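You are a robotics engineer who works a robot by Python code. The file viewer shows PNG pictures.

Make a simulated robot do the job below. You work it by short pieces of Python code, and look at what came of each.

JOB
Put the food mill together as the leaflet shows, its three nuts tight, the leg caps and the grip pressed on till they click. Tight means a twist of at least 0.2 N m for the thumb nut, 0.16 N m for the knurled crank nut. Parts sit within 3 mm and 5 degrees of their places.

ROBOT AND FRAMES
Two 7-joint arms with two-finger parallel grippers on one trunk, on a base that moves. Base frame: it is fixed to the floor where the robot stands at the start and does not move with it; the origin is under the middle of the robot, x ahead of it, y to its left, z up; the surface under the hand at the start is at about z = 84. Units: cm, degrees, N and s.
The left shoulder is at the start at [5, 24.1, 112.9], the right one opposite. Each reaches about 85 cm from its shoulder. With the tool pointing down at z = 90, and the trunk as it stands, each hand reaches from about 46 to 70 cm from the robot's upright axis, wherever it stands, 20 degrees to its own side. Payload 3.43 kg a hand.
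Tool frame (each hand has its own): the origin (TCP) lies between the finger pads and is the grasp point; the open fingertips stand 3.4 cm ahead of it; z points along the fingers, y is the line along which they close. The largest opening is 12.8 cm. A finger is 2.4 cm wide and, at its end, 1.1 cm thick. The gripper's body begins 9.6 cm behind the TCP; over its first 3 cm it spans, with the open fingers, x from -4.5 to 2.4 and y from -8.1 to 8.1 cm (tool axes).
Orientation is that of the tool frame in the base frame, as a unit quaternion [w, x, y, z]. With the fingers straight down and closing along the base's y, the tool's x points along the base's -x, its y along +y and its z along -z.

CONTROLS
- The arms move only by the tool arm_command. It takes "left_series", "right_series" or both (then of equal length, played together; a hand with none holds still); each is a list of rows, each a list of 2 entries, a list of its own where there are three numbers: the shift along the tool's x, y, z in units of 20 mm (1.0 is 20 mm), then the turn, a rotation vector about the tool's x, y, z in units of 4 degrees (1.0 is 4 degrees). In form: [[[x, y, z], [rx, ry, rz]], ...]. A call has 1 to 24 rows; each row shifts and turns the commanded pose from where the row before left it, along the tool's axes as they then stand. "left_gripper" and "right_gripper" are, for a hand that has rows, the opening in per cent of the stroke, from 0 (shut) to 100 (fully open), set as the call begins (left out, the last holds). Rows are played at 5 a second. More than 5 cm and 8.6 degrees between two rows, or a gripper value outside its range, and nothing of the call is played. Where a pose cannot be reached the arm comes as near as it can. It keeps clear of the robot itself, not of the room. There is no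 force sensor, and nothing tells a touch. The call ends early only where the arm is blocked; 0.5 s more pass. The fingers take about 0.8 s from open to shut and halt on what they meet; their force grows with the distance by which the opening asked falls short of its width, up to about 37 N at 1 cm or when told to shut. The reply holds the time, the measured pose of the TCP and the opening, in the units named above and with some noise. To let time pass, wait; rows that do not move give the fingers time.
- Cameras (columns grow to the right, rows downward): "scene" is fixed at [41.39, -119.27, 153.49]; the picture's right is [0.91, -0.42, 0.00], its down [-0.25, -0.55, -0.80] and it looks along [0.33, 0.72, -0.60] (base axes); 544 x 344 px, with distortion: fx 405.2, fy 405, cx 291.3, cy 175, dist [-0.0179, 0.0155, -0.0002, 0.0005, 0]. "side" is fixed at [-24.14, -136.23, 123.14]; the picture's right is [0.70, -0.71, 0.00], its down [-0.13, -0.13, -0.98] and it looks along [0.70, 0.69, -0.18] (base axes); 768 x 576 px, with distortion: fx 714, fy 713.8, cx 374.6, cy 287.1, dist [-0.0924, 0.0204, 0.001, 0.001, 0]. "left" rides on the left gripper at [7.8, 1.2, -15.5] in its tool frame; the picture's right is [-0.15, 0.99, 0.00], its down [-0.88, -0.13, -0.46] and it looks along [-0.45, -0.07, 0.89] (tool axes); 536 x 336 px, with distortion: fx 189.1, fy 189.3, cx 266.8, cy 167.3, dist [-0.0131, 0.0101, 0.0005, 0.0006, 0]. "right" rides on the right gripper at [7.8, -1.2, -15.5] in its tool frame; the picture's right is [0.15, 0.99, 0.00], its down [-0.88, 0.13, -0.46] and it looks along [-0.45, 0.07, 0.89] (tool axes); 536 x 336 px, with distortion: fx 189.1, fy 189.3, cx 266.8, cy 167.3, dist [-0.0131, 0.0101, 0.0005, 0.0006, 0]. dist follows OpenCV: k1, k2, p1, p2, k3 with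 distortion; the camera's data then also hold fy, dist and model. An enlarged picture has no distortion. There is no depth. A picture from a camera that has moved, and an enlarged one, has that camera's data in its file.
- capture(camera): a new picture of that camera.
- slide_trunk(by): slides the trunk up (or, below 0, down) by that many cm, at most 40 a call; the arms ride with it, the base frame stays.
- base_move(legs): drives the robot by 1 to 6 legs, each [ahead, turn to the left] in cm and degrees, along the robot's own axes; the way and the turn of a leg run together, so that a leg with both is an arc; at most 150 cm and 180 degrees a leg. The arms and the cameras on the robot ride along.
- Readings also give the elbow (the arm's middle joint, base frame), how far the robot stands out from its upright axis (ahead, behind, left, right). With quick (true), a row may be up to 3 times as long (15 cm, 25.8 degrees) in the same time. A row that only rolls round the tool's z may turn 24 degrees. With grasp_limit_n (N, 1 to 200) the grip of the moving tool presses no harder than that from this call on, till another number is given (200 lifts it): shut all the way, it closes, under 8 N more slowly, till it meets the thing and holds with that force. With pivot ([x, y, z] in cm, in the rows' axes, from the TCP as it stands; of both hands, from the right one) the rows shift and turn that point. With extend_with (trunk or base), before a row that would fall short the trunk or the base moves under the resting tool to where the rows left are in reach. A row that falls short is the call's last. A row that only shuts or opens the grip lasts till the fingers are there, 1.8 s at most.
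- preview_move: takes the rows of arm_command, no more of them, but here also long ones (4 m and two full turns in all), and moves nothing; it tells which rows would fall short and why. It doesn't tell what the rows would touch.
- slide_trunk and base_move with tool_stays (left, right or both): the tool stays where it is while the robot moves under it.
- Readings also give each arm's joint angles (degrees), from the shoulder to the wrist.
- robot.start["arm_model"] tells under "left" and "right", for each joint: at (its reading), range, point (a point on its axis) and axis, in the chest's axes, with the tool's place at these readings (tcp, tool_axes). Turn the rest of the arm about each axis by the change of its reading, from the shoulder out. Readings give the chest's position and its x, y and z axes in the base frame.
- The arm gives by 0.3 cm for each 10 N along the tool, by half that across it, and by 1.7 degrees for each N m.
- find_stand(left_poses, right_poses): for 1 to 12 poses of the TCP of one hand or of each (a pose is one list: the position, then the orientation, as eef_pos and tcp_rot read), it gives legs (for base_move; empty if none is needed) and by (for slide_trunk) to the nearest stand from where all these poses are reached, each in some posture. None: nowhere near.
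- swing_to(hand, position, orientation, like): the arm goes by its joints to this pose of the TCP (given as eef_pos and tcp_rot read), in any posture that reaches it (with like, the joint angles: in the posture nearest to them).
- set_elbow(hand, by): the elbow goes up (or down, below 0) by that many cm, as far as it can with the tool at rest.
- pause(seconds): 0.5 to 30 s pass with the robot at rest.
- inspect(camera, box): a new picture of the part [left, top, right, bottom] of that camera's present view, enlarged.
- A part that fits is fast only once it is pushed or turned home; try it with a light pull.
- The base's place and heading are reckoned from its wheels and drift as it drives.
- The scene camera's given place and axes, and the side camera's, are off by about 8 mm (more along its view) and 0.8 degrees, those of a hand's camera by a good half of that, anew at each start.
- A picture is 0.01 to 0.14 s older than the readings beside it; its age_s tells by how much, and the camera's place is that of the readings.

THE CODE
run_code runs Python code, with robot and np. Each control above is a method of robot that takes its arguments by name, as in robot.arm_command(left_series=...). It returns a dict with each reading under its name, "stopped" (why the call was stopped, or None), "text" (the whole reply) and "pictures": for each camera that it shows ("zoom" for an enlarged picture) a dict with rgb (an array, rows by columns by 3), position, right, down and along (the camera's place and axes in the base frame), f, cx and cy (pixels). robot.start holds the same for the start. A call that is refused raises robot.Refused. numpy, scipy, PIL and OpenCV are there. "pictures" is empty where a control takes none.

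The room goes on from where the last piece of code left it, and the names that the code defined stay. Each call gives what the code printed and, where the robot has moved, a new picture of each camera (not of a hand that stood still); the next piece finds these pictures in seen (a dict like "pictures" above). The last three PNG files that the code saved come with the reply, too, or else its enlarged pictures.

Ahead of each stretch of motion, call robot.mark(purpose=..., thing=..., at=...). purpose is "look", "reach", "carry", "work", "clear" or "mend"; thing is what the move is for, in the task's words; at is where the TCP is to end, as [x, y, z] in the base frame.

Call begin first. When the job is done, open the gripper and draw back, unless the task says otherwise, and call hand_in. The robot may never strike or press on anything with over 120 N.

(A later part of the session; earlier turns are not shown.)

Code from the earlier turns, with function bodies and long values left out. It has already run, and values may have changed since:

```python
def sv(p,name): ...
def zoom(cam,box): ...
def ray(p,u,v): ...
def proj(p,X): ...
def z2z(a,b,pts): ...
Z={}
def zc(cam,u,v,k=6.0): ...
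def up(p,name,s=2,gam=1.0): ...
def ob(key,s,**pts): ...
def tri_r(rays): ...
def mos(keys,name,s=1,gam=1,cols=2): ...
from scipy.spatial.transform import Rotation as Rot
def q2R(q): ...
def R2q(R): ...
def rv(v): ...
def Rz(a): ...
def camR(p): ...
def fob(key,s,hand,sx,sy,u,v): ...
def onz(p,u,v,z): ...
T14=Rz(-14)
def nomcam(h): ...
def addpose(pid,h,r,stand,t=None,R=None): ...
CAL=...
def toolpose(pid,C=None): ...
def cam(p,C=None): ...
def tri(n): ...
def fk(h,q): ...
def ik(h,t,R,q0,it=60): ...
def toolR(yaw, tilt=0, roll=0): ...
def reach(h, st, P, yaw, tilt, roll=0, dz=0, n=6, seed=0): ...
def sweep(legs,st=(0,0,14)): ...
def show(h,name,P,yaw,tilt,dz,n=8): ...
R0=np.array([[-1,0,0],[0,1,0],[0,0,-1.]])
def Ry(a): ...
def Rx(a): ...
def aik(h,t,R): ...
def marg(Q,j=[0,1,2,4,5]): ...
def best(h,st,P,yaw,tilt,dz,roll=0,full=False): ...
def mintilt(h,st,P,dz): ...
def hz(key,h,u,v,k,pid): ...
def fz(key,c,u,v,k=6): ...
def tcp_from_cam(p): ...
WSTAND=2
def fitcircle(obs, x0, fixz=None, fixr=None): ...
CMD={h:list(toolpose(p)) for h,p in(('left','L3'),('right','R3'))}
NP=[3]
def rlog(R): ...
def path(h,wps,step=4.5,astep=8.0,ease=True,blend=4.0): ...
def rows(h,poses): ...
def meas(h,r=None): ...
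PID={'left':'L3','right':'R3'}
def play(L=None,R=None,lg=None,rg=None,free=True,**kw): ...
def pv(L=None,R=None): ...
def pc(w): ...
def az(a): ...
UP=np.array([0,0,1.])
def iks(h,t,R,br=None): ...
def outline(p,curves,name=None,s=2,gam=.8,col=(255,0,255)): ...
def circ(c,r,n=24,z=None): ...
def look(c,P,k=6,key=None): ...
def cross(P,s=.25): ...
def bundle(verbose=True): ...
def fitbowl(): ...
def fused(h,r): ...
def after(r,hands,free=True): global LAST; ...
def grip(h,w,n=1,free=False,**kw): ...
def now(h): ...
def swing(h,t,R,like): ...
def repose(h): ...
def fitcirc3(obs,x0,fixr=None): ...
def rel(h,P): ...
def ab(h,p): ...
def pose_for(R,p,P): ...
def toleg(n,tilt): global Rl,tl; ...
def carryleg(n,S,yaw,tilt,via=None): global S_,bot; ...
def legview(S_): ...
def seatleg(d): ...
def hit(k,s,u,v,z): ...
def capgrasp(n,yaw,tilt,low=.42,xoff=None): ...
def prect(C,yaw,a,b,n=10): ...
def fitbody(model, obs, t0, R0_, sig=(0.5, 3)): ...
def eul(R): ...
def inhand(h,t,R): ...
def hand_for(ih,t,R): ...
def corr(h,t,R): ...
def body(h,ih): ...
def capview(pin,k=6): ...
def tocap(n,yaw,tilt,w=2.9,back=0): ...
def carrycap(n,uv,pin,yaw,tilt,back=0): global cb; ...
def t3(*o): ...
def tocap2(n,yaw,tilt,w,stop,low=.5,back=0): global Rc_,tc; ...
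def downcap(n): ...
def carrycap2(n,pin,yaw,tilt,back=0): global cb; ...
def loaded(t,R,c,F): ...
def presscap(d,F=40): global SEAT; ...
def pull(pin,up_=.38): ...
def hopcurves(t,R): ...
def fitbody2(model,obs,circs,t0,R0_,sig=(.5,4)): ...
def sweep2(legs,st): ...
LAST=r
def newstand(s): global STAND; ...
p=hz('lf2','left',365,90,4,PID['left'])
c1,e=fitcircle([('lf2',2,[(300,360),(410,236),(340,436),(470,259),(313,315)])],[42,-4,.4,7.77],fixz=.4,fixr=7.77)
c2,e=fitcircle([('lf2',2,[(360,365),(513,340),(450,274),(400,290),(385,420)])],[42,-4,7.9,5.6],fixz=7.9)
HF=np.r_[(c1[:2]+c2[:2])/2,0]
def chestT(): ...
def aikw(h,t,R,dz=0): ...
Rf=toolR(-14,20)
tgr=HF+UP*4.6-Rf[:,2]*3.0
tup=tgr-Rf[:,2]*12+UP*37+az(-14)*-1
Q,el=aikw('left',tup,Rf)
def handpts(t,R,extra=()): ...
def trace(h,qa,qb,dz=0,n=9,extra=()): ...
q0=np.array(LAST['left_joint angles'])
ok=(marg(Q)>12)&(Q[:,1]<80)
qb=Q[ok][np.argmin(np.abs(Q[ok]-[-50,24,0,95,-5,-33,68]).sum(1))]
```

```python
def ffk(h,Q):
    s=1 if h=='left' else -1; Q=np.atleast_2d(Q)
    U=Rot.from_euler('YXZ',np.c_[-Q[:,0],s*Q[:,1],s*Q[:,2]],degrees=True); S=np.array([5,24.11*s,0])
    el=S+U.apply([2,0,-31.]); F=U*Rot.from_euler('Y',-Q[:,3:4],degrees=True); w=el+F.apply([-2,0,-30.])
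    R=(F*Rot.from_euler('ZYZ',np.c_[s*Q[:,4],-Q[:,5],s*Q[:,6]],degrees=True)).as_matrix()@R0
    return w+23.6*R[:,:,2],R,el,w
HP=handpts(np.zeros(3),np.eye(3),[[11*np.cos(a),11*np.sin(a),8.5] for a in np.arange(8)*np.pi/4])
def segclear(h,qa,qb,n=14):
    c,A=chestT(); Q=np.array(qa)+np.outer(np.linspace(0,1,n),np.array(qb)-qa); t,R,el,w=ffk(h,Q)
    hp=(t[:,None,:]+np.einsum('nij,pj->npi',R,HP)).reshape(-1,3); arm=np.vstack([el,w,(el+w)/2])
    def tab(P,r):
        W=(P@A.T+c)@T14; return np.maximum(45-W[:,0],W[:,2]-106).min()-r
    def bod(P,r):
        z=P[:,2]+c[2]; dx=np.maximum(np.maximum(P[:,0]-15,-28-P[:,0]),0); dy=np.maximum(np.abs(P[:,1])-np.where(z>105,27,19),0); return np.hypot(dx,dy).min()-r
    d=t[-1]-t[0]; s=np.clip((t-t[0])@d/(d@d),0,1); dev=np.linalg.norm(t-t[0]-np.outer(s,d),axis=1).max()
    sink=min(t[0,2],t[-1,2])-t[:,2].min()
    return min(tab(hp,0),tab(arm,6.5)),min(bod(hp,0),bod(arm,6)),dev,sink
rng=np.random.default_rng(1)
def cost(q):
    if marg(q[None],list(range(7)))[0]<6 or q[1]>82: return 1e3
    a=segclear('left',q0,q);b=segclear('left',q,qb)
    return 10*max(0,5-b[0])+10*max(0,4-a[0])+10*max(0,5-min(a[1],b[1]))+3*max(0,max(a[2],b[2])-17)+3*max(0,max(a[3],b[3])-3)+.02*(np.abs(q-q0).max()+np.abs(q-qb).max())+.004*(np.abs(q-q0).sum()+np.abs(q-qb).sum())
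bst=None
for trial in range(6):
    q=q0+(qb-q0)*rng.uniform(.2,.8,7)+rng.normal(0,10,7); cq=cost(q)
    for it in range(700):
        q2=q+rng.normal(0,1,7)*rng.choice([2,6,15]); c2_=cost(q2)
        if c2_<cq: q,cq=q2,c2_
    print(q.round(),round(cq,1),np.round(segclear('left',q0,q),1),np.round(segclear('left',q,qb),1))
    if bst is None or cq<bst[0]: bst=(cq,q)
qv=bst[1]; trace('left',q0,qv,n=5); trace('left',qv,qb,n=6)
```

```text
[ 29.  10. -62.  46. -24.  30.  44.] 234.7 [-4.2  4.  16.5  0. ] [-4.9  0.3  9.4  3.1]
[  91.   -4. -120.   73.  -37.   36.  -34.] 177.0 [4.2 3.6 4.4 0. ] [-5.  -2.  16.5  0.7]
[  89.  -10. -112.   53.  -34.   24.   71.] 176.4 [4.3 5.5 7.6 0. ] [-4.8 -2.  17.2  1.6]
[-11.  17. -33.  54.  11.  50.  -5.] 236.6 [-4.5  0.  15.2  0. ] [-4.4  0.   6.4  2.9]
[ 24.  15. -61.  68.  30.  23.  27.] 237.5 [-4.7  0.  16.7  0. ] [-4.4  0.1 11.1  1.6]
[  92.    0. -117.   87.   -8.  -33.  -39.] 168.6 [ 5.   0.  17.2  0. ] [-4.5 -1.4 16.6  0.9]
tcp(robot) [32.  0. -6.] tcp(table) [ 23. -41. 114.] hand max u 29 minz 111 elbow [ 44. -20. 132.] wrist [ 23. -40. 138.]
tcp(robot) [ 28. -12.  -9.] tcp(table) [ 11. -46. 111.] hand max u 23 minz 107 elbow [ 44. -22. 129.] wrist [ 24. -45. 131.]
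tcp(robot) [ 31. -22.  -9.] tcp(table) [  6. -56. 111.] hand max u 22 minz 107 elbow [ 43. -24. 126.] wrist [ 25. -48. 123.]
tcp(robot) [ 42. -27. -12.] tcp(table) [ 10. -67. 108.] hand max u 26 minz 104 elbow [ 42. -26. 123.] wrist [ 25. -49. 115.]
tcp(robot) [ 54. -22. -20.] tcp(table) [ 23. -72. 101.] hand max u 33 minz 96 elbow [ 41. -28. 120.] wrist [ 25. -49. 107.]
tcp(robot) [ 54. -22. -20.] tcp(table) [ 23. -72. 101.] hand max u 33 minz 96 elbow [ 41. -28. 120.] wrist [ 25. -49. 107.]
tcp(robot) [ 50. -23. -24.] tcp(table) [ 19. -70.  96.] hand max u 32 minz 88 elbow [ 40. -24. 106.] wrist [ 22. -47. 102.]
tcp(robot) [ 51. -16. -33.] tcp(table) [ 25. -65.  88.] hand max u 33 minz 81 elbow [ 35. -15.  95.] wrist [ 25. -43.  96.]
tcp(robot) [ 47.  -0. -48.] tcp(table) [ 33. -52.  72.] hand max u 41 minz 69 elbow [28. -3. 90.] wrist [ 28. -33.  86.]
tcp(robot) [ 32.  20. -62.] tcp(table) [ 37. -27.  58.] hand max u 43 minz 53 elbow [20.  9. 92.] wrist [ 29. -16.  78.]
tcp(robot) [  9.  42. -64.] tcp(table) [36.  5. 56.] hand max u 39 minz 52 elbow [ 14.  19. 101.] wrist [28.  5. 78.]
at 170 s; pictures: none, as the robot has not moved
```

```python
tup=(np.array([29,8,58.]))@T14.T
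Q,el=aikw('left',tup,Rf); ok=(marg(Q)>8)&(Q[:,1]<80); qb=Q[ok][np.argmin(np.abs(Q[ok]-[-50,28,0,95,-5,-33,72]).sum(1))]; print(qb,tup)
def segclear(h,qa,qb,n=14):
    c,A=chestT(); Q=np.array(qa)+np.outer(np.linspace(0,1,n),np.array(qb)-qa); t,R,el,w=ffk(h,Q)
    hp=(t[:,None,:]+np.einsum('nij,pj->npi',R,HP)).reshape(-1,3); arm=np.vstack([el,w,(el+w)/2])
    def tab(P,r):
        W=(P@A.T+c)@T14; top=np.where((W[:,1]>-42)&(W[:,1]<-3),106,88); return np.maximum(45-W[:,0],W[:,2]-top).min()-r
    def bod(P,r):
        z=P[:,2]+c[2]; dx=np.maximum(np.maximum(P[:,0]-15,np.where(z>60,-15,-28)-P[:,0]),0); dy=np.maximum(np.abs(P[:,1])-np.where(z>105,20,18),0); return np.hypot(dx,dy).min()-r
    d=t[-1]-t[0]; s=np.clip((t-t[0])@d/(d@d),0,1); dev=np.linalg.norm(t-t[0]-np.outer(s,d),axis=1).max()
    sink=min(t[0,2],t[-1,2])-t[:,2].min()
    return min(tab(hp,0),tab(arm,6.5)),min(bod(hp,0),bod(arm,5.5)),dev,sink
HP=handpts(np.zeros(3),np.eye(3),[[8*np.cos(a),8*np.sin(a),8] for a in np.arange(8)*np.pi/4])
def cost(q):
    if marg(q[None],list(range(7)))[0]<6 or q[1]>82: return 1e3
    a=segclear('left',q0,q);b=segclear('left',q,qb)
    return 10*max(0,3.5-b[0])+10*max(0,3.5-a[0])+10*max(0,3.5-min(a[1],b[1]))+3*max(0,max(a[2],b[2])-17)+3*max(0,max(a[3],b[3])-3)+.02*(np.abs(q-q0).max()+np.abs(q-qb).max())+.004*(np.abs(q-q0).sum()+np.abs(q-qb).sum())
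bst=None
for trial in range(8):
    q=q0+(qb-q0)*rng.uniform(.1,.9,7)+rng.normal(0,15,7); cq=cost(q)
    for it in range(1200):
        q2=q+rng.normal(0,1,7)*rng.choice([2,6,15]); c2_=cost(q2)
        if c2_<cq: q,cq=q2,c2_
    print(q.round(),round(cq,1),np.round(segclear('left',q0,q),1),np.round(segclear('left',q,qb),1))
    if bst is None or cq<bst[0]: bst=(cq,q)
qv=bst[1]; trace('left',q0,qv,n=5); trace('left',qv,qb,n=6)
```

```text
[-57.09  43.62 -24.15 100.91 -32.21 -39.98 119.44] [30.07  0.75 58.  ]
[  76.  -15.  -59.   59. -113.  106.   68.] 43.5 [3.6 8.6 5.  0. ] [ 3.5  0.5 18.5  1.4]
[ 82. -17. -87.  66.  27. -32.  35.] 96.2 [ 5.   0.  22.5  0. ] [ 3.5 -2.6 24.9  3.8]
[  54.  -17.  -49.   57. -115.   87.  -35.] 67.2 [1.3 8.6 7.  0. ] [ 3.3 -0.1 17.1  1.5]
[  75.   53.  -67.  138. -106.   68.  119.] 84.8 [4.  8.6 1.8 0. ] [-3.4  2.9 17.1  0. ]
[ 40. -11. -44.  46. -91.  70.  92.] 85.7 [-0.7  5.1 10.   0. ] [ 3.6  0.  16.8  3.1]
[  76.  -16.  -69.   42. -107.   82.  -41.] 49.6 [3.7 8.6 7.3 0. ] [ 3.5 -0.6 16.6  2.6]
[ 70. -15. -70.  35. -85.  78. -26.] 60.1 [2.8 8.6 7.3 0. ] [ 3.5 -0.6 17.9  3.6]
[-33.   2.   1.  73. -61.  47.  67.] 109.5 [-3.2 -0.  17.   0. ] [4.7 0.  5.4 2.4]
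tcp(robot) [32.  0. -6.] tcp(table) [ 23. -41. 114.] hand max u 29 minz 111 elbow [ 44. -20. 132.] wrist [ 23. -40. 138.]
tcp(robot) [37. -5. -7.] tcp(table) [ 23. -48. 113.] hand max u 31 minz 109 elbow [ 43. -24. 128.] wrist [ 24. -46. 136.]
tcp(robot) [ 42.  -9. -10.] tcp(table) [ 23. -54. 110.] hand max u 33 minz 107 elbow [ 41. -28. 123.] wrist [ 25. -51. 134.]
tcp(robot) [ 45. -12. -14.] tcp(table) [ 23. -58. 106.] hand max u 33 minz 102 elbow [ 38. -30. 118.] wrist [ 26. -56. 129.]
tcp(robot) [ 45. -14. -20.] tcp(table) [ 22. -60. 100.] hand max u 32 minz 95 elbow [ 34. -32. 114.] wrist [ 26. -59. 123.]
tcp(robot) [ 45. -14. -20.] tcp(table) [ 22. -60. 100.] hand max u 32 minz 95 elbow [ 34. -32. 114.] wrist [ 26. -59. 123.]
tcp(robot) [ 42. -19. -29.] tcp(table) [ 16. -61.  91.] hand max u 35 minz 85 elbow [ 35. -24. 101.] wrist [ 33. -54. 105.]
tcp(robot) [ 42. -15. -36.] tcp(table) [ 19. -58.  84.] hand max u 35 minz 77 elbow [ 32. -12.  92.] wrist [ 35. -41.  89.]
tcp(robot) [ 40.  -0. -49.] tcp(table) [ 28. -47.  71.] hand max u 39 minz 66 elbow [27.  3. 91.] wrist [ 32. -24.  78.]
tcp(robot) [ 26.  20. -61.] tcp(table) [ 32. -22.  59.] hand max u 38 minz 52 elbow [22. 15. 96.] wrist [26. -7. 75.]
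tcp(robot) [  2.  39. -62.] tcp(table) [29.  8. 58.] hand max u 31 minz 54 elbow [ 22.  23. 106.] wrist [21.  8. 80.]
at 170 s; pictures: none, as the robot has not moved
```

```python
tup=(np.array([31,6,54.]))@T14.T
Q,el=aikw('left',tup,Rf); ok=(marg(Q,list(range(7)))>8)&(Q[:,1]<70)&(Q[:,1]>12)&(Q[:,5]<0); QB=Q[ok]; print(QB.round()[::3])
def cost2(q,qb):
    if marg(q[None],list(range(7)))[0]<6 or q[1]>82: return 1e3
    a=segclear('left',q0,q);b=segclear('left',q,qb)
    return 10*max(0,3.5-b[0])+10*max(0,3.5-a[0])+10*max(0,4-min(a[1],b[1]))+3*max(0,max(a[2],b[2])-17.5)+3*max(0,max(a[3],b[3])-3)+.02*(np.abs(q-q0).max()+np.abs(q-qb).max())+.004*(np.abs(q-q0).sum()+np.abs(q-qb).sum())
res=[]
for trial in range(10):
    j=rng.integers(len(QB)); q=q0+(QB[j]-q0)*rng.uniform(.1,.9,7)+rng.normal(0,15,7); cq=cost2(q,QB[j])
    for it in range(1000):
        q2=q+rng.normal(0,1,7)*rng.choice([2,6,15])*(rng.random(7)<.6); j2=int(np.clip(j+rng.integers(-1,2),0,len(QB)-1)); c2_=cost2(q2,QB[j2])
        if c2_<cq: q,cq,j=q2,c2_,j2
    res.append((cq,q,QB[j])); print(q.round(),QB[j].round(),round(cq,1),np.round(segclear('left',q0,q),1),np.round(segclear('left',q,QB[j]),1))
_,qv,qb=min(res,key=lambda r:r[0]); trace('left',q0,qv,n=4); trace('left',qv,qb,n=7)
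```

```text
[[ -53.   15.    2.   92.  -13.  -27.   68.]
 [ -53.   25.   -9.   92.  -22.  -31.   90.]
 [ -50.   36.  -21.   92.  -27.  -35.  108.]
 [ -43.   45.  -36.   92.  -29.  -40.  124.]
 [ -32.   52.  -55.   92.  -29.  -46.  138.]
 [ -15.   57.  -80.   92.  -28.  -51.  150.]
 [   4.   56. -106.   92.  -25.  -56.  163.]]
[  76.  -16.  -79.   51. -102.   90.   30.] [-43.  45. -36.  92. -29. -40. 124.] 47.5 [3.8 8.6 4.8 0. ] [ 3.5  0.  16.1  1.4]
[  24.   71. -115.  138.  -36.   20.   40.] [-40.  48. -42.  92. -30. -42. 128.] 110.0 [-2.8  0.   7.7  0. ] [ 3.7  0.  15.9  0. ]
[ 107.   55. -107.  137. -141.   42.   74.] [-46.  42. -30.  92. -29. -39. 119.] 88.6 [3.7 8.6 2.1 0. ] [-4.1  3.8 18.   0. ]
[  23.   71. -113.  138.  -58.  -25.   79.] [-26.  54. -63.  92. -29. -48. 142.] 110.2 [-2.8  0.   9.4  0. ] [3.7 0.  7.7 0. ]
[  23.   71. -113.  137.  -38.   13.   42.] [-21.  56. -71.  92. -28. -49. 146.] 111.1 [-2.9  0.   6.7  0. ] [ 3.7  0.  10.8  0. ]
[ 77. -15. -82.  40.  12.  31.  29.] [-50.  36. -21.  92. -27. -35. 108.] 80.8 [ 3.6  2.3 15.2  0.3] [ 3.4 -0.3 27.2  3. ]
[  92.   52. -112.  135.  -38.  -23.   70.] [ -2.  57. -97.  92. -26. -54. 159.] 92.6 [ 3.5  4.3 10.   0.1] [-4.6  4.  19.1  0. ]
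[  76.  -16.  -80.   50. -100.   87.    6.] [-43.  45. -36.  92. -29. -40. 124.] 46.9 [3.7 8.6 4.8 0. ] [ 3.6  0.  16.2  1.4]
[  20.   67. -110.  115.  -60.  -46.   24.] [   4.   56. -106.   92.  -25.  -56.  163.] 98.7 [-4.7  3.7 17.   0. ] [3.  3.7 2.2 0. ]
[-12.  15. -31.  61. -56.  45.  30.] [-53.  25.  -9.  92. -22. -31.  90.] 131.6 [-4.6 -0.3 15.6  0. ] [ 3.3 -0.3  7.   1.8]
tcp(robot) [32.  0. -6.] tcp(table) [ 23. -41. 114.] hand max u 29 minz 111 elbow [ 44. -20. 132.] wrist [ 23. -40. 138.]
tcp(robot) [ 39.  -7. -11.] tcp(table) [ 22. -51. 109.] hand max u 31 minz 105 elbow [ 42. -26. 126.] wrist [ 25. -50. 132.]
tcp(robot) [ 44. -13. -19.] tcp(table) [ 22. -58. 101.] hand max u 33 minz 97 elbow [ 38. -30. 120.] wrist [ 26. -57. 124.]
tcp(robot) [ 46. -16. -29.] tcp(table) [ 21. -62.  91.] hand max u 32 minz 86 elbow [ 33. -32. 114.] wrist [ 25. -61. 114.]
tcp(robot) [ 46. -16. -29.] tcp(table) [ 21. -62.  91.] hand max u 32 minz 86 elbow [ 33. -32. 114.] wrist [ 25. -61. 114.]
tcp(robot) [ 40. -21. -36.] tcp(table) [ 14. -61.  84.] hand max u 29 minz 77 elbow [ 35. -26. 104.] wrist [ 30. -56. 101.]
tcp(robot) [ 40. -20. -40.] tcp(table) [ 14. -60.  80.] hand max u 33 minz 72 elbow [ 34. -18.  96.] wrist [ 32. -47.  89.]
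tcp(robot) [ 41. -11. -48.] tcp(table) [ 21. -55.  72.] hand max u 34 minz 67 elbow [31. -7. 91.] wrist [ 31. -35.  79.]
tcp(robot) [ 36.   4. -59.] tcp(table) [ 28. -40.  61.] hand max u 37 minz 56 elbow [28.  4. 91.] wrist [ 29. -20.  74.]
tcp(robot) [ 23.  22. -67.] tcp(table) [ 31. -18.  53.] hand max u 37 minz 48 elbow [26. 14. 95.] wrist [26. -6. 73.]
tcp(robot) [  5.  39. -66.] tcp(table) [31.  6. 54.] hand max u 33 minz 50 elbow [ 25.  21. 102.] wrist [23.  6. 76.]
at 170 s; pictures: none, as the robot has not moved
```

```python
c,A=chestT()
def rb(x,y,z): c,A=chestT(); return c+A@[x,y,z]
HP=handpts(np.zeros(3),np.eye(3),[[9*np.cos(a),9*np.sin(a),8] for a in np.arange(8)*np.pi/4])
res=[]
for P in[(36,-8,-45),(38,-5,-50),(35,0,-50),(40,-10,-42),(33,-3,-55)]:
  for tl_ in(0,20):
    Ra=toolR(-104,tl_); Q,el=aikw('left',rb(*P),Ra); ok=(marg(Q,list(range(7)))>6)&(Q[:,1]<70)&(Q[:,5]<0)&(np.abs(Q[:,4])<100)
    for q in Q[ok]:
        s=segclear('left',q0,q); res.append((min(s[0],s[1],21-s[2],8-s[3]),P,tl_,q.round(),np.round(s,1)))
res.sort(key=lambda r:-r[0])
for r_ in res[:6]: print(r_)
trace('left',q0,res[0][3],n=7)
```

```text
(np.float64(-0.1149787077421287), (35, 0, -50), 20, array([  79.,    8., -136.,  103.,   36.,  -43.,   83.]), array([ 0.4,  0. , 21.1,  0. ]))
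(np.float64(-0.1552059373845296), (35, 0, -50), 20, array([  82.,    5., -139.,  103.,   36.,  -41.,   88.]), array([ 1.7,  0. , 21.2,  0. ]))
(np.float64(-0.9750583146537366), (35, 0, -50), 20, array([  76.,   11., -132.,  103.,   36.,  -45.,   79.]), array([-1. ,  0. , 21.1,  0. ]))
(np.float64(-1.481652673766753), (38, -5, -50), 20, array([  82.,   -4., -138.,   91.,   47.,  -36.,   82.]), array([ 2.1,  0. , 22.5,  0. ]))
(np.float64(-1.5599795175956714), (38, -5, -50), 20, array([  80.,   -1., -135.,   91.,   47.,  -39.,   78.]), array([ 0.8,  0. , 22.6,  0. ]))
(np.float64(-1.652605407931496), (38, -5, -50), 20, array([  77.,    1., -131.,   91.,   47.,  -42.,   74.]), array([-0.4,  0. , 22.7,  0. ]))
tcp(robot) [32.  0. -6.] tcp(table) [ 23. -41. 114.] hand max u 29 minz 111 elbow [ 44. -20. 132.] wrist [ 23. -40. 138.]
tcp(robot) [ 25.  -7. -11.] tcp(table) [ 13. -41. 109.] hand max u 25 minz 104 elbow [ 45. -21. 129.] wrist [ 24. -43. 130.]
tcp(robot) [ 22. -13. -12.] tcp(table) [  6. -43. 108.] hand max u 23 minz 100 elbow [ 45. -22. 126.] wrist [ 25. -45. 122.]
tcp(robot) [ 25. -19. -16.] tcp(table) [  4. -49. 105.] hand max u 22 minz 96 elbow [ 45. -23. 123.] wrist [ 25. -44. 114.]
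tcp(robot) [ 32. -20. -24.] tcp(table) [  8. -55.  96.] hand max u 27 minz 89 elbow [ 45. -24. 119.] wrist [ 25. -42. 106.]
tcp(robot) [ 36. -14. -38.] tcp(table) [ 16. -53.  82.] hand max u 29 minz 78 elbow [ 44. -24. 116.] wrist [ 25. -39.  99.]
tcp(robot) [ 35.   0. -50.] tcp(table) [ 25. -42.  70.] hand max u 33 minz 66 elbow [ 44. -24. 113.] wrist [ 25. -34.  92.]
at 170 s; pictures: none, as the robot has not moved
```

```python
def dp(h,poses,q0,dzs=None):
    prev=np.array([q0]);cost_=np.zeros(1);back=[];S=[]
    for i,(t,R) in enumerate(poses):
        Q,el=aikw(h,t,R,0 if dzs is None else dzs[i]); m=marg(Q,list(range(7))) if len(Q) else np.zeros(0); ok=m>1
        if not ok.any(): print('no ik at',i); return
        Q,el,m=Q[ok],el[ok],m[ok]; D=((Q[:,None]-prev[None])**2).sum(2)+cost_[None]; back.append(D.argmin(1)); cost_=D.min(1)+np.maximum(0,15-m)**2; prev=Q; S.append((Q,el))
    j=cost_.argmin(); out=[]
    for i in range(len(poses)-1,-1,-1): out.append((S[i][0][j],S[i][1][j])); j=back[i][j]
    return out[::-1]
def tf(u,v,z): return np.array([u,v,z])@T14.T
Rf=toolR(-14,12)
pL=path('left',[(tf(27,-40,88),toolR(-50,0)),(tf(33,-24,66),toolR(-60,0)),(tf(35,-8,57),toolR(-45,3)),(tf(37,4.5,54),Rf)],blend=6)
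o=dp('left',pL,q0)
for (t,R),(q,el) in list(zip(pL,o))[::2]:
    c,A=chestT(); cp=t+R@[9,0,-16]; print((t@T14).round(),q.round(),'el',(el@T14).round(),'cam robot',(A.T@(cp-c)).round())
tgr=HF+UP*4.6-Rf[:,2]*3.0
Q,el=aikw('left',tgr,Rf,-37); ok=(marg(Q)>5)&(Q[:,1]<80)&(Q[:,5]>0)&(Q[:,2]<0); print(np.c_[Q[ok],el[ok]@T14].round())
pv(L=pL)
```

```text
[ 23. -40. 112.] [107.  15. -78. 109. -69.  99. -51.] el [ 45. -21. 129.] cam robot [25. -4.  7.]
[ 25. -40. 103.] [ 88.  17. -76. 114. -86. 103. -59.] el [ 47. -21. 120.] cam robot [25. -2. -1.]
[ 26. -40.  94.] [  77.   20.  -82.  115. -100.   98.  -72.] el [ 47. -19. 114.] cam robot [ 25.   1. -10.]
[ 28. -38.  86.] [  57.   24.  -77.  115. -118.  101.  -87.] el [ 45. -14. 105.] cam robot [ 25.   4. -19.]
[ 30. -33.  78.] [  36.   31.  -69.  117. -134.   99. -102.] el [42. -6. 99.] cam robot [ 23.  10. -26.]
[ 32. -28.  71.] [  24.   39.  -67.  115. -143.   88. -113.] el [41.  0. 98.] cam robot [ 21.  15. -33.]
[ 33. -22.  65.] [  12.   45.  -62.  110. -149.   76. -119.] el [39.  6. 98.] cam robot [ 17.  21. -39.]
[ 34. -14.  61.] [  -3.   51.  -55.  107. -155.   62. -117.] el [37. 12. 99.] cam robot [ 12.  26. -44.]
[35. -7. 57.] [ -21.   52.  -41.  101. -161.   49. -113.] el [ 33.  16. 101.] cam robot [  7.  30. -48.]
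[36.  0. 55.] [-28. -15.  41.  96.  10. -57. -14.] el [ 6. -1. 93.] cam robot [  4.  32. -51.]
[37.  4. 54.] [-29. -13.  44.  91.  15. -50.  -7.] el [ 7.  1. 93.] cam robot [  2.  34. -52.]
[[ -24.   22.   -1.   55. -155.   24. -147.   22.   11.   56.]
 [ -23.   25.   -5.   55. -155.   23. -141.   23.   11.   56.]
 [ -23.   27.  -10.   55. -156.   22. -136.   23.   12.   57.]
 [ -23.   29.  -15.   55. -157.   22. -130.   24.   12.   57.]
 [ -22.   31.  -19.   55. -158.   21. -124.   25.   12.   58.]
 [  18.   44. -118.   55.  159.   20.   -4.   39.    5.   61.]
 [  21.   43. -125.   55.  157.   21.    2.   40.    4.   61.]
 [  23.   42. -131.   55.  156.   22.    8.   40.    3.   60.]
 [  26.   40. -137.   55.  155.   23.   13.   40.    2.   60.]]
21 rows: left hand would fall short: row 19, 20 (row 19: joint 5 at its end (1 is at the shoulder); short by 3.1 cm and 8.0 degrees; another posture of the arm reaches the last pose; with extend_with the robot looks for a place from which the rows are in reach)
at 170 s; pictures: scene, side
```

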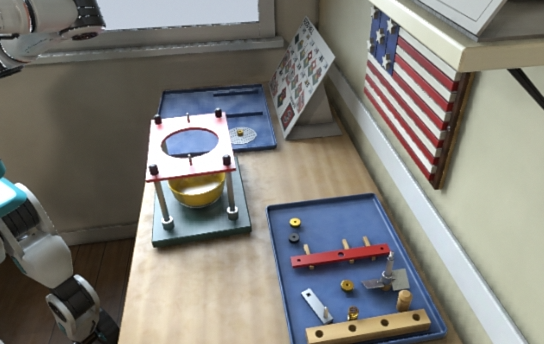

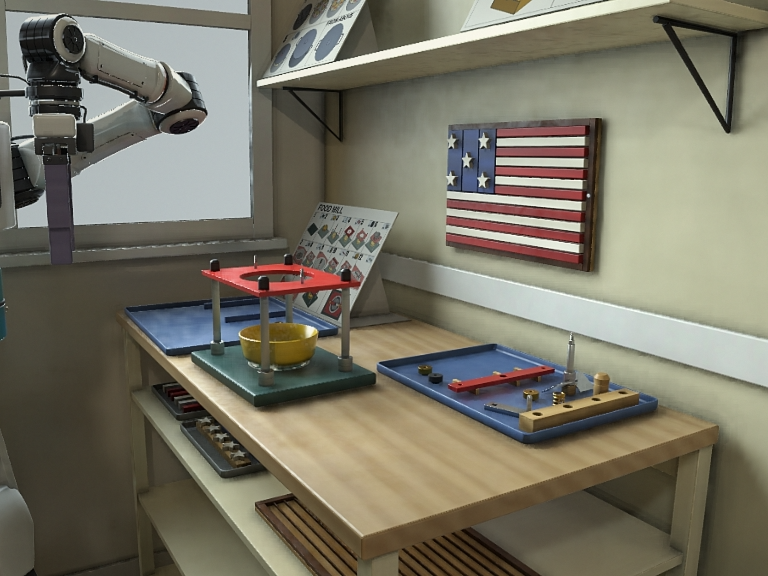

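```python
for yw in(-30,-15,0,15,30):
    o=[]
    for tl_ in(0,8,16):
        R=toolR(-14+yw,tl_); Q,el=aikw('left',HF+UP*4.6-R[:,2]*3,R,-37); ok=(Q[:,5]>0)&(Q[:,4]<0)&(Q[:,1]<80)&((el@T14)[:,0]<37)&(Q[:,1]>10)
        m=marg(Q[ok],list(range(7))); o.append((round(m.max()),Q[ok][m.argmax()].round().tolist()) if ok.any() else None)
    print(yw,o)
HP=handpts(np.zeros(3),np.eye(3)); res=[]
for P,yw,tl_ in[((62,-5,-25),-75,60),((60,-8,-35),-80,50),((58,-5,-40),-80,40),((62,-12,-30),-85,55),((55,-15,-40),-90,40),((52,-8,-50),-85,30)]:
    Ra=toolR(yw,tl_); Q,el=aikw('left',rb(*P),Ra); ok=(marg(Q,list(range(7)))>6)&(Q[:,1]<70)&(Q[:,5]<0)&(np.abs(Q[:,4])<100)
    for q in Q[ok]:
        s=segclear('left',q0,q); res.append((min(s[0],s[1],22-s[2],8-s[3]),P,yw,tl_,q.round(),np.round(s,1)))
res.sort(key=lambda r:-r[0])
for r_ in res[:8]: print(r_)
trace('left',q0,res[0][4],n=6)
```

```text
-30 [(15, [-15.0, 18.0, 17.0, 48.0, -148.0, 43.0, 157.0]), (28, [-8.0, 45.0, -58.0, 51.0, -136.0, 9.0, -142.0]), (37, [-23.0, 14.0, 22.0, 50.0, -127.0, 25.0, 135.0])]
-15 [(26, [5.0, 47.0, -79.0, 48.0, -102.0, 13.0, -146.0]), (26, [-17.0, 39.0, -35.0, 52.0, -138.0, 17.0, -143.0]), (13, [-25.0, 27.0, -10.0, 53.0, -151.0, 14.0, -155.0])]
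0 [(41, [5.0, 47.0, -79.0, 48.0, -102.0, 13.0, -131.0]), (19, [-19.0, 34.0, -24.0, 54.0, -145.0, 23.0, -131.0]), (5, [-24.0, 12.0, 16.0, 55.0, -159.0, 23.0, -162.0])]
15 [(46, [-5.0, 43.0, -54.0, 48.0, -112.0, 21.0, -124.0]), (15, [-17.0, 36.0, -30.0, 54.0, -149.0, 24.0, -108.0]), (-8, [-23.0, 11.0, 15.0, 56.0, -172.0, 27.0, -136.0])]
30 [(46, [-9.0, 41.0, -42.0, 48.0, -117.0, 24.0, -113.0]), (14, [-11.0, 41.0, -47.0, 54.0, -150.0, 24.0, -78.0]), (-10, [2.0, 44.0, -79.0, 56.0, -174.0, 28.0, -30.0])]
(np.float64(-0.020116954129001385), (62, -12, -30), -85, 55, array([  99.,  -11., -138.,   74.,   30.,  -34.,  117.]), array([ 1.5,  3.2, 22. ,  0. ]))
(np.float64(-0.18527713498043497), (62, -12, -30), -85, 55, array([  97.,   -9., -135.,   74.,   30.,  -35.,  113.]), array([ 1.5,  3.3, 22.2,  0. ]))
(np.float64(-0.39224431049329667), (62, -12, -30), -85, 55, array([  95.,   -7., -131.,   74.,   30.,  -37.,  108.]), array([ 1.5,  3.4, 22.4,  0. ]))
(np.float64(-0.5575631094617428), (58, -5, -40), -80, 40, array([  92.,   -6., -140.,   76.,   43.,  -33.,  105.]), array([-0.5,  2.4, 22.6,  0. ]))
(np.float64(-0.6324291811454685), (60, -8, -35), -80, 50, array([  94.,   -7., -137.,   78.,   31.,  -39.,  115.]), array([ 0.1,  3. , 22.6,  0. ]))
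(np.float64(-0.6401186742754597), (62, -12, -30), -85, 55, array([  93.,   -5., -127.,   74.,   29.,  -38.,  104.]), array([ 1.5,  3.5, 22.6,  0. ]))
(np.float64(-0.7172657260355457), (58, -5, -40), -80, 40, array([  90.,   -3., -136.,   76.,   43.,  -35.,  101.]), array([-0.5,  2.6, 22.7,  0. ]))
(np.float64(-0.7635805248265051), (60, -8, -35), -80, 50, array([  92.,   -5., -134.,   78.,   31.,  -41.,  111.]), array([ 0.1,  3.1, 22.8,  0. ]))
tcp(robot) [32.  0. -6.] tcp(table) [ 23. -41. 114.] hand max u 29 minz 111 elbow [ 44. -20. 132.] wrist [ 23. -40. 138.]
tcp(robot) [ 27. -10. -10.] tcp(table) [ 12. -44. 110.] hand max u 26 minz 104 elbow [ 43. -23. 130.] wrist [ 23. -46. 131.]
tcp(robot) [ 28. -19. -12.] tcp(table) [  6. -52. 108.] hand max u 22 minz 100 elbow [ 42. -25. 129.] wrist [ 24. -49. 123.]
tcp(robot) [ 38. -25. -16.] tcp(table) [  8. -63. 104.] hand max u 27 minz 97 elbow [ 40. -27. 127.] wrist [ 25. -51. 116.]
tcp(robot) [ 51. -23. -24.] tcp(table) [ 19. -71.  97.] hand max u 32 minz 92 elbow [ 38. -29. 125.] wrist [ 27. -52. 109.]
tcp(robot) [ 62. -12. -30.] tcp(table) [ 35. -70.  90.] hand max u 43 minz 87 elbow [ 36. -31. 123.] wrist [ 29. -52. 104.]
at 170 s; pictures: none, as the robot has not moved
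```

```python
Rf=toolR(-24,8); tgr=HF+UP*4.4-Rf[:,2]*3.4; print(tgr,tgr@T14)
tup=tgr+UP*(37+7)-az(-14)*4.5
pL=path('left',[(tf(27,-40,88),toolR(-45,0)),(tf(33,-24,65),toolR(-55,0)),(tf(35,-9,55),toolR(-45,3)),(tup,Rf)],blend=6)
ex=[(tup-UP*37,Rf),(tgr+UP*6,Rf),(tgr,Rf)]
o=dp('left',pL+ex,q0,[0]*len(pL)+[-37]*3)
for i,((t,R),(q,el)) in enumerate(zip(pL+ex,o)):
    if i%2==0 or i>=len(pL)-1: print((t@T14).round(),q.round(),'el',(el@T14).round())
tR,RR_=CMD['right']
pR=path('right',[(tR+[11,2,0],RR_)])
pv(L=pL,R=pR)
```

```text
[41.93 -4.83  7.77] [41.86  5.46  7.77]
[ 23. -40. 112.] [107.  15. -78. 109. -69.  99. -50.] el [ 45. -21. 129.]
[ 25. -40. 103.] [ 88.  17. -76. 114. -86. 103. -56.] el [ 47. -21. 120.]
[ 26. -40.  94.] [  77.   20.  -82.  115. -100.   98.  -67.] el [ 47. -19. 114.]
[ 28. -38.  86.] [  62.   24.  -82.  115. -115.   97.  -80.] el [ 46. -15. 107.]
[ 29. -34.  79.] [  42.   32.  -74.  117. -131.   97.  -93.] el [ 44.  -7. 100.]
[ 31. -29.  72.] [  31.   39.  -73.  115. -140.   86. -104.] el [42. -1. 99.]
[ 33. -23.  65.] [  19.   45.  -70.  109. -146.   74. -111.] el [41.  4. 98.]
[ 34. -16.  60.] [   2.   48.  -59.  104. -154.   63. -116.] el [37. 10. 98.]
[35. -9. 56.] [ -18.   46.  -40.   97. -160.   52. -122.] el [31. 15. 98.]
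[36. -1. 53.] [ -33.   42.  -23.   90. -161.   40. -124.] el [ 26.  18. 100.]
[37.  5. 52.] [ -40.   37.  -11.   83. -158.   32. -130.] el [ 23.  19. 100.]
[37.  5. 15.] [ -41.   34.   -7.   83. -156.   34. -136.] el [21. 18. 62.]
[42.  5. 14.] [ -34.   36.   -7.   75. -148.   33. -143.] el [24. 17. 61.]
[42.  5.  8.] [ -22.   31.  -14.   54. -141.   24. -154.] el [25. 12. 57.]
21 rows: every row is in reach
at 170 s; pictures: scene, side
```

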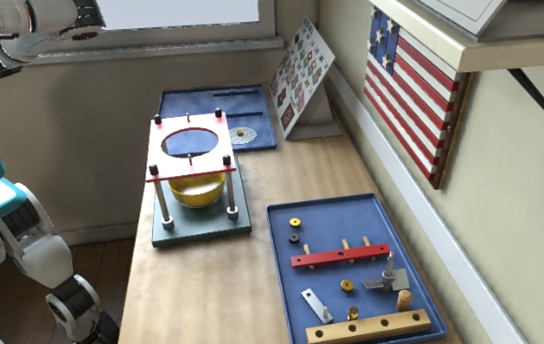

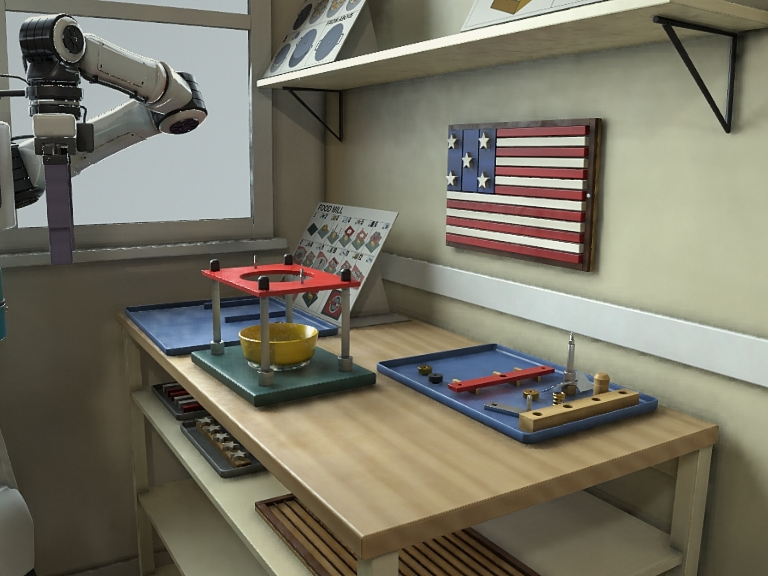

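```python
def elclear(el):
    W=el@T14; dm=np.linalg.norm(np.c_[np.maximum(51-W[:,0],0),np.maximum(np.maximum(-36-W[:,1],W[:,1]+8),0),np.maximum(W[:,2]-104.5,0)],axis=1)
    dt=np.linalg.norm(np.c_[np.maximum(45-W[:,0],0),np.maximum(W[:,2]-86,0)],axis=1); return np.minimum(dm,dt)
def chk(pL):
    for t,R in pL[::2]+[pL[-1]]:
        Q,el=aikw('left',t,R); ok=(marg(Q,list(range(7)))>1)&(Q[:,1]<85)&(Q[:,5]>0)&(Q[:,4]<0)&(Q[:,2]>-110)&(Q[:,2]<10)
        if not ok.any(): print((t@T14).round(),'none'); continue
        j=np.abs(Q[ok][:,2]+85).argmin(); print((t@T14).round(),Q[ok][j].round(),(el[ok][j]@T14).round(),'clear',elclear(el[ok])[j].round(1),'worst',elclear(el[ok]).min().round(1))
pL=path('left',[(tf(24,-58,104),toolR(-45,0)),(tf(24,-54,76),toolR(-50,0)),(tf(30,-36,58),toolR(-55,0)),(tf(34,-14,51),toolR(-45,3)),(tup,Rf)],blend=7)
chk(pL); pR=path('right',[(tR+[6,-3,0],RR_)]); print((pR[-1][0]@T14))
pv(L=pL,R=pR)
```

```text
[ 23. -43. 113.] [115.  13. -85. 102. -65.  94. -56.] [ 43. -21. 133.] clear 29.6 worst 20.9
[ 23. -50. 108.] [104.   2. -85.  86. -76.  96. -72.] [ 41. -26. 128.] clear 25.6 worst 18.9
[ 24. -57. 102.] [ 95.  -7. -85.  69. -87.  96. -89.] [ 38. -30. 123.] clear 22.7 worst 18.7
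[ 24. -57.  94.] [ 83.  -7. -86.  70. -98.  92. -92.] [ 38. -30. 116.] clear 17.8 worst 16.3
[ 24. -55.  85.] [  71.   -5.  -87.   70. -110.   88.  -94.] [ 37. -28. 110.] clear 14.7 worst 14.7
[ 24. -53.  76.] [  59.   -3.  -87.   69. -121.   83.  -99.] [ 36. -26. 104.] clear 14.5 worst 13.8
[ 26. -48.  70.] [  49.    5.  -86.   74. -129.   79. -102.] [ 38. -21. 100.] clear 13.4 worst 11.3
[ 28. -41.  63.] [  40.   13.  -84.   77. -137.   74. -107.] [ 38. -15.  97.] clear 12.9 worst 9.9
[ 30. -35.  58.] [  33.   22.  -85.   79. -142.   66. -108.] [38. -9. 96.] clear 11.5 worst 9.5
[ 32. -27.  55.] [  26.   32.  -85.   83. -148.   58. -105.] [39. -3. 96.] clear 11.3 worst 8.4
[ 33. -18.  52.] [  18.   41.  -84.   85. -154.   50. -101.] [39.  3. 97.] clear 12.2 worst 10.4
[ 35. -10.  51.] [  13.   49.  -87.   86. -162.   40.  -88.] [39.  8. 99.] clear 14.2 worst 14.2
[36. -1. 52.] [ -31.   41.  -26.   86. -163.   38. -120.] [27. 17. 99.] clear 22.3 worst 22.3
[37.  5. 52.] [ -36.   46.  -25.   83. -163.   29. -111.] [ 27.  19. 101.] clear 23.4 worst 23.4
[37.  5. 52.] [ -36.   46.  -25.   83. -163.   29. -111.] [ 27.  19. 101.] clear 23.4 worst 23.4
[  6.6  -78.35 111.17]
27 rows: every row is in reach
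at 170 s; pictures: scene, side
```

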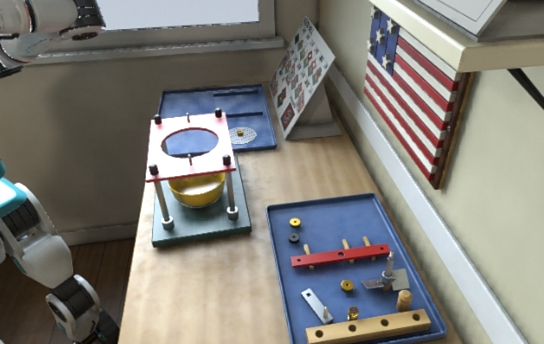

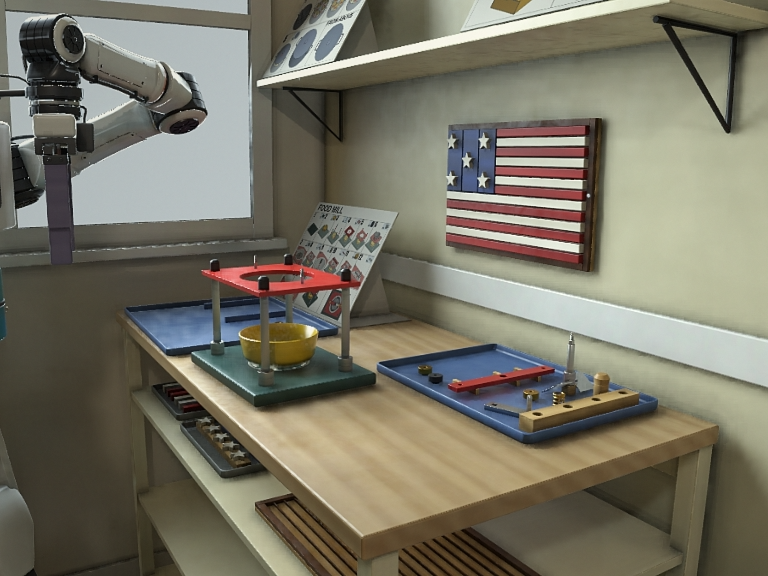

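```python
robot.mark(purpose='mend',thing='hopper',at=tgr.tolist())
play(L=pL[:13],R=pR)
ec=elclear(np.array([LAST['left_elbow']]))[0]; print('elbow',np.array(LAST['left_elbow'])@T14,ec,'right elbow',np.array(LAST['right_elbow'])@T14)
if not LAST['stopped'] and ec>10: 
    play(L=pL[13:]); print('elbow',np.array(LAST['left_elbow'])@T14,LAST['stands out'],LAST['trunk travel left (down, up)'])
    outline(look('left',HF+UP*4,2.5,'lf3'),[circ(HF,7.77,24,.4),circ(HF,5.63,24,7.9)],'a.png',2,.6)
```

```text
left t=173 at [ 13.68 -52.44  69.63] err [-0.18  0.05  0.05] [ 0.01  0.12 -0.15] w 12.77 q [68, 2, -114, 74, -106, 61, -92] el [ 33 -34 108] chest 120.18 
right t=173 at [-12.48 -77.58 111.04] err [ 0.07  0.05 -0.13] [ 0.01 -0.01 -0.03] w 3.07 q [115, 62, -98, 93, 99, -101, 50] el [-38 -61 127] chest 120.18 
elbow [ 39.9  -25.36 107.95] 11.623332935579288 right elbow [-21.8  -67.98 126.92]
left t=177 at [37.67 -3.66 51.76] err [ 0.1   0.08 -0.01] [ 0.04  0.01 -0.23] w 12.77 q [-35, 48, -27, 83, -163, 28, -108] el [ 32  11 102] chest 120.17 
elbow [ 28.29  18.86 101.6 ] [51.4, 28.0, 53.5, 56.9] [-37.2, 2.9]
at 177 s; pictures: scene, right, left, side, a.png
```

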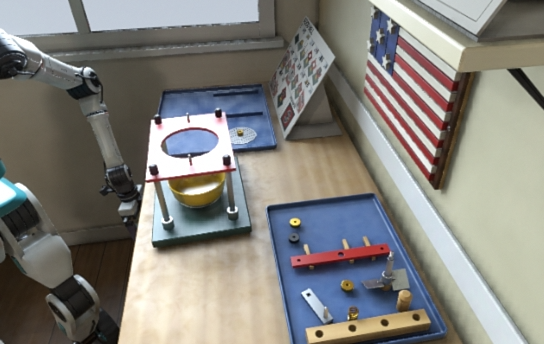

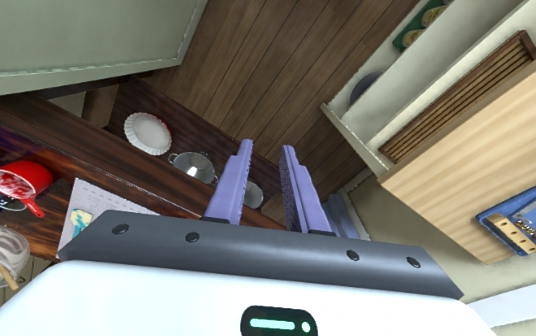

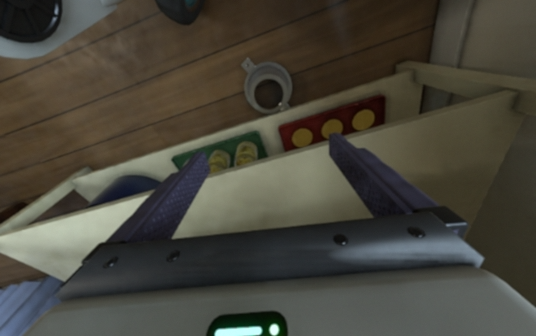

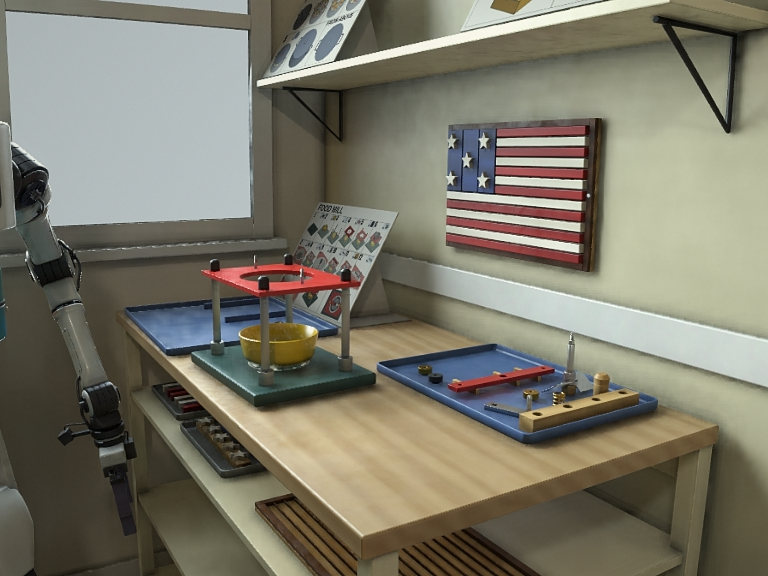

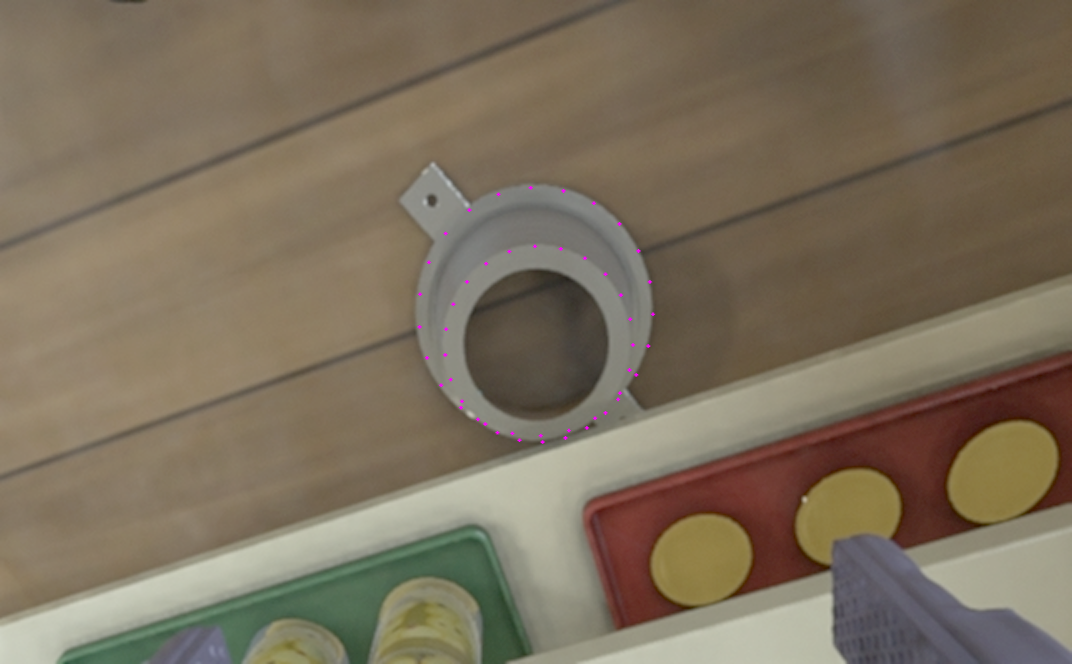

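```python
Z['lg']=dict(robot.capture(camera='left')['pictures']['left'],cam='left',pid=PID['left'])
def planeline(k,s,a,b):
    o,d1=ray(cam(k),a[0]/s,a[1]/s);_,d2=ray(cam(k),b[0]/s,b[1]/s); n=np.cross(d1,d2); return n/np.linalg.norm(n),o
def edge(*pl,v=5):
    A=np.array([p[0] for p in pl]+[az(76)]); b=np.array([p[0]@p[1] for p in pl]+[v]); return np.linalg.solve(A,b)@T14
print('lowest shelf',edge(planeline('lf2',2,(0,570),(1000,262)),planeline('lf3',2,(0,617),(1072,276))))
print('red tray corner',t3(('lf2',2,460,487),('lf3',2,587,503))[0]@T14,'green',t3(('lf2',2,375,503),('lf3',2,485,527))[0]@T14)
print('2nd shelf',edge(planeline('lf2',2,(85,663),(1072,352)),planeline('lf3',2,(510,662),(1072,503))))
robot.mark(purpose='mend',thing='hopper',at=(tup-UP*37).tolist())
r=robot.slide_trunk(by=-37); LAST=r; print(r['text']); newstand(3)
outline(look('left',HF+UP*4,1.6,'lf4'),[circ(HF,7.77,24,.4),circ(HF,5.63,24,7.9)],'a.png',2,.6)
```

```text
lowest shelf [49.61  5.    3.18]
red tray corner [52.21  5.45  9.3 ] green [51.19 -1.2  10.14]
2nd shelf [50.03  5.   29.17]
time: 181.9
left_eef_pos: [37.71, -3.54, 14.82]
left_tcp_rot: [0.068, 0.21, 0.975, -0.014]
left_gripper_width: 12.77
left_joint angles: [-35.4, 47.7, -27.2, 83.2, -163.4, 28.5, -108.5]
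left_elbow: [31.92, 11.98, 64.81]
right_eef_pos: [-12.39, -77.66, 74.1]
right_tcp_rot: [0.033, 0.628, 0.777, -0.028]
right_gripper_width: 3.07
right_joint angles: [116.2, 62.0, -99.0, 92.8, 99.1, -100.5, 49.5]
right_elbow: [-37.46, -60.5, 90.25]
trunk travel left (down, up): [-0.2, 39.9]
robot x, y, heading: [-4.93, -17.1, -58.7]
stands out: [51.4, 28.0, 53.4, 56.9]
chest position: [-4.68, -17.39, 83.18]
chest axes: [[0.518, -0.8554, -0.0001], [0.8554, 0.518, 0.0], [0.0001, -0.0001, 1.0]]
at 182 s; pictures: scene, right, left, side, a.png
```

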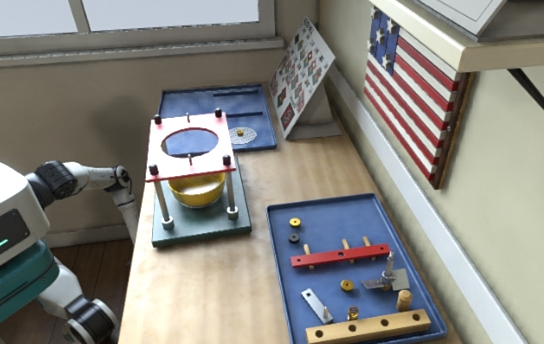

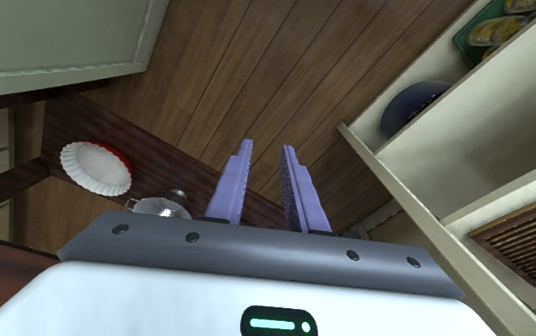

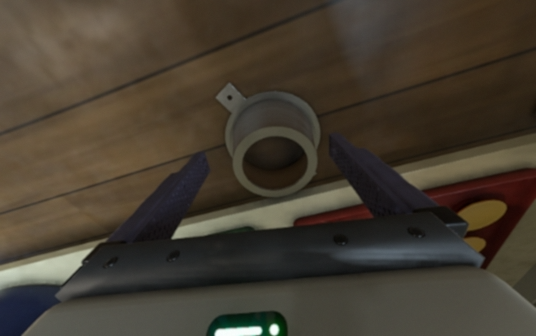

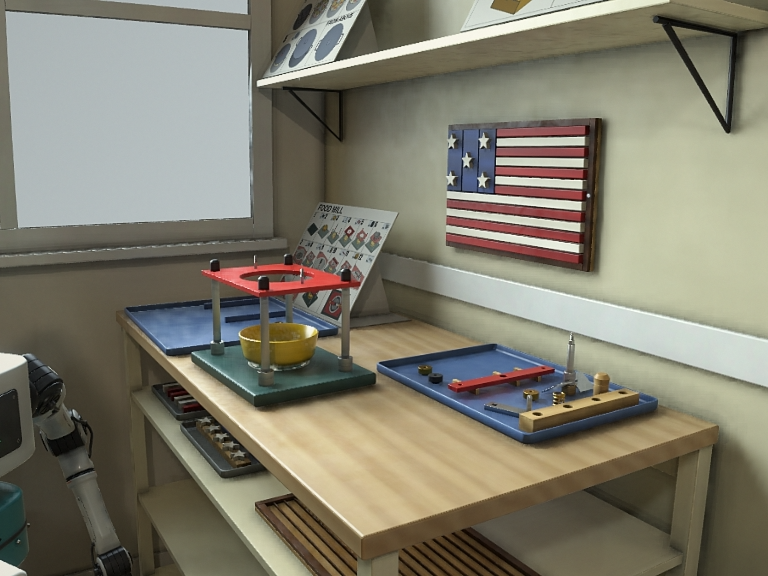

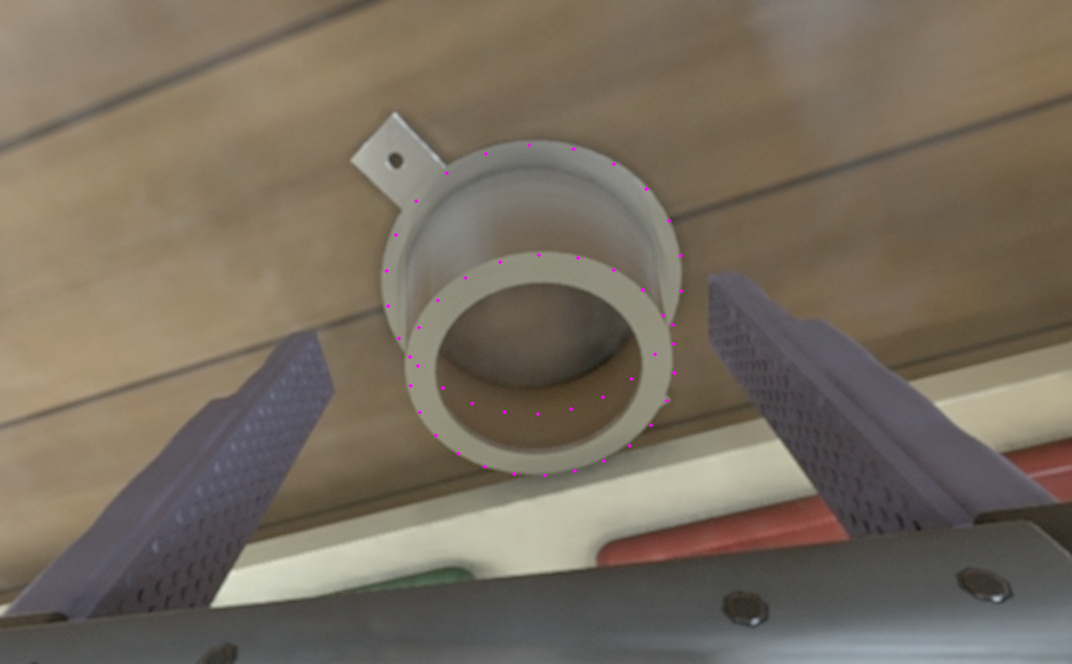

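```python
c1,e=fitcircle([('lf4',2,[(382,275),(530,140),(682,268),(640,177),(392,225)]),('lf3',2,[(416,310),(535,184),(653,310),(445,394)])],[42,-4,.4,7.77]); print(c1,e)
c2,e=fitcircle([('lf4',2,[(405,368),(673,360),(540,251),(540,474)]),('lf3',2,[(535,244),(443,345),(632,340)])],[42,-4,7.9,5.6]); print(c2,e)
c3,e=fitcircle([('lf4',2,[(530,167),(407,270),(657,262),(600,187)])],[42,-4,.4,6.5],fixz=.4); print('cone base',c3,e)
ear=hit('lf4',2,395,160,.4); print(ear)
HF=np.r_[(c1[:2]+c2[:2]*2)/3,0]; print(HF)
tgr=HF+UP*4.5-Rf[:,2]*3.4
robot.mark(purpose='mend',thing='hopper',at=tgr.tolist())
play(L=path('left',[(tgr+UP*4.8,Rf,2)]))
outline(look('left',HF+UP*5,1.6,'lf5'),[circ(HF,7.77,24,.4),circ(HF,5.63,24,7.9)],'a.png',2,.6)
```

```text
[42.29 -5.07  0.18  7.92] 0.08934831652676936
[42.28 -5.06  7.81  5.67] 0.04263797058700964
cone base [42.24 -5.06  0.4   6.63] 0.07765967932784101
[32.85 -6.66  0.4 ]
[42.28 -5.07  0.  ]
left t=183 at [41.9  -4.84 12.54] err [ 0.05  0.04 -0.12] [0.14 0.08 0.34] w 12.77 q [-24, 48, -35, 72, -152, 24, -116] el [34  9 63] chest 83.21
at 183 s; pictures: scene, left, side, a.png
```

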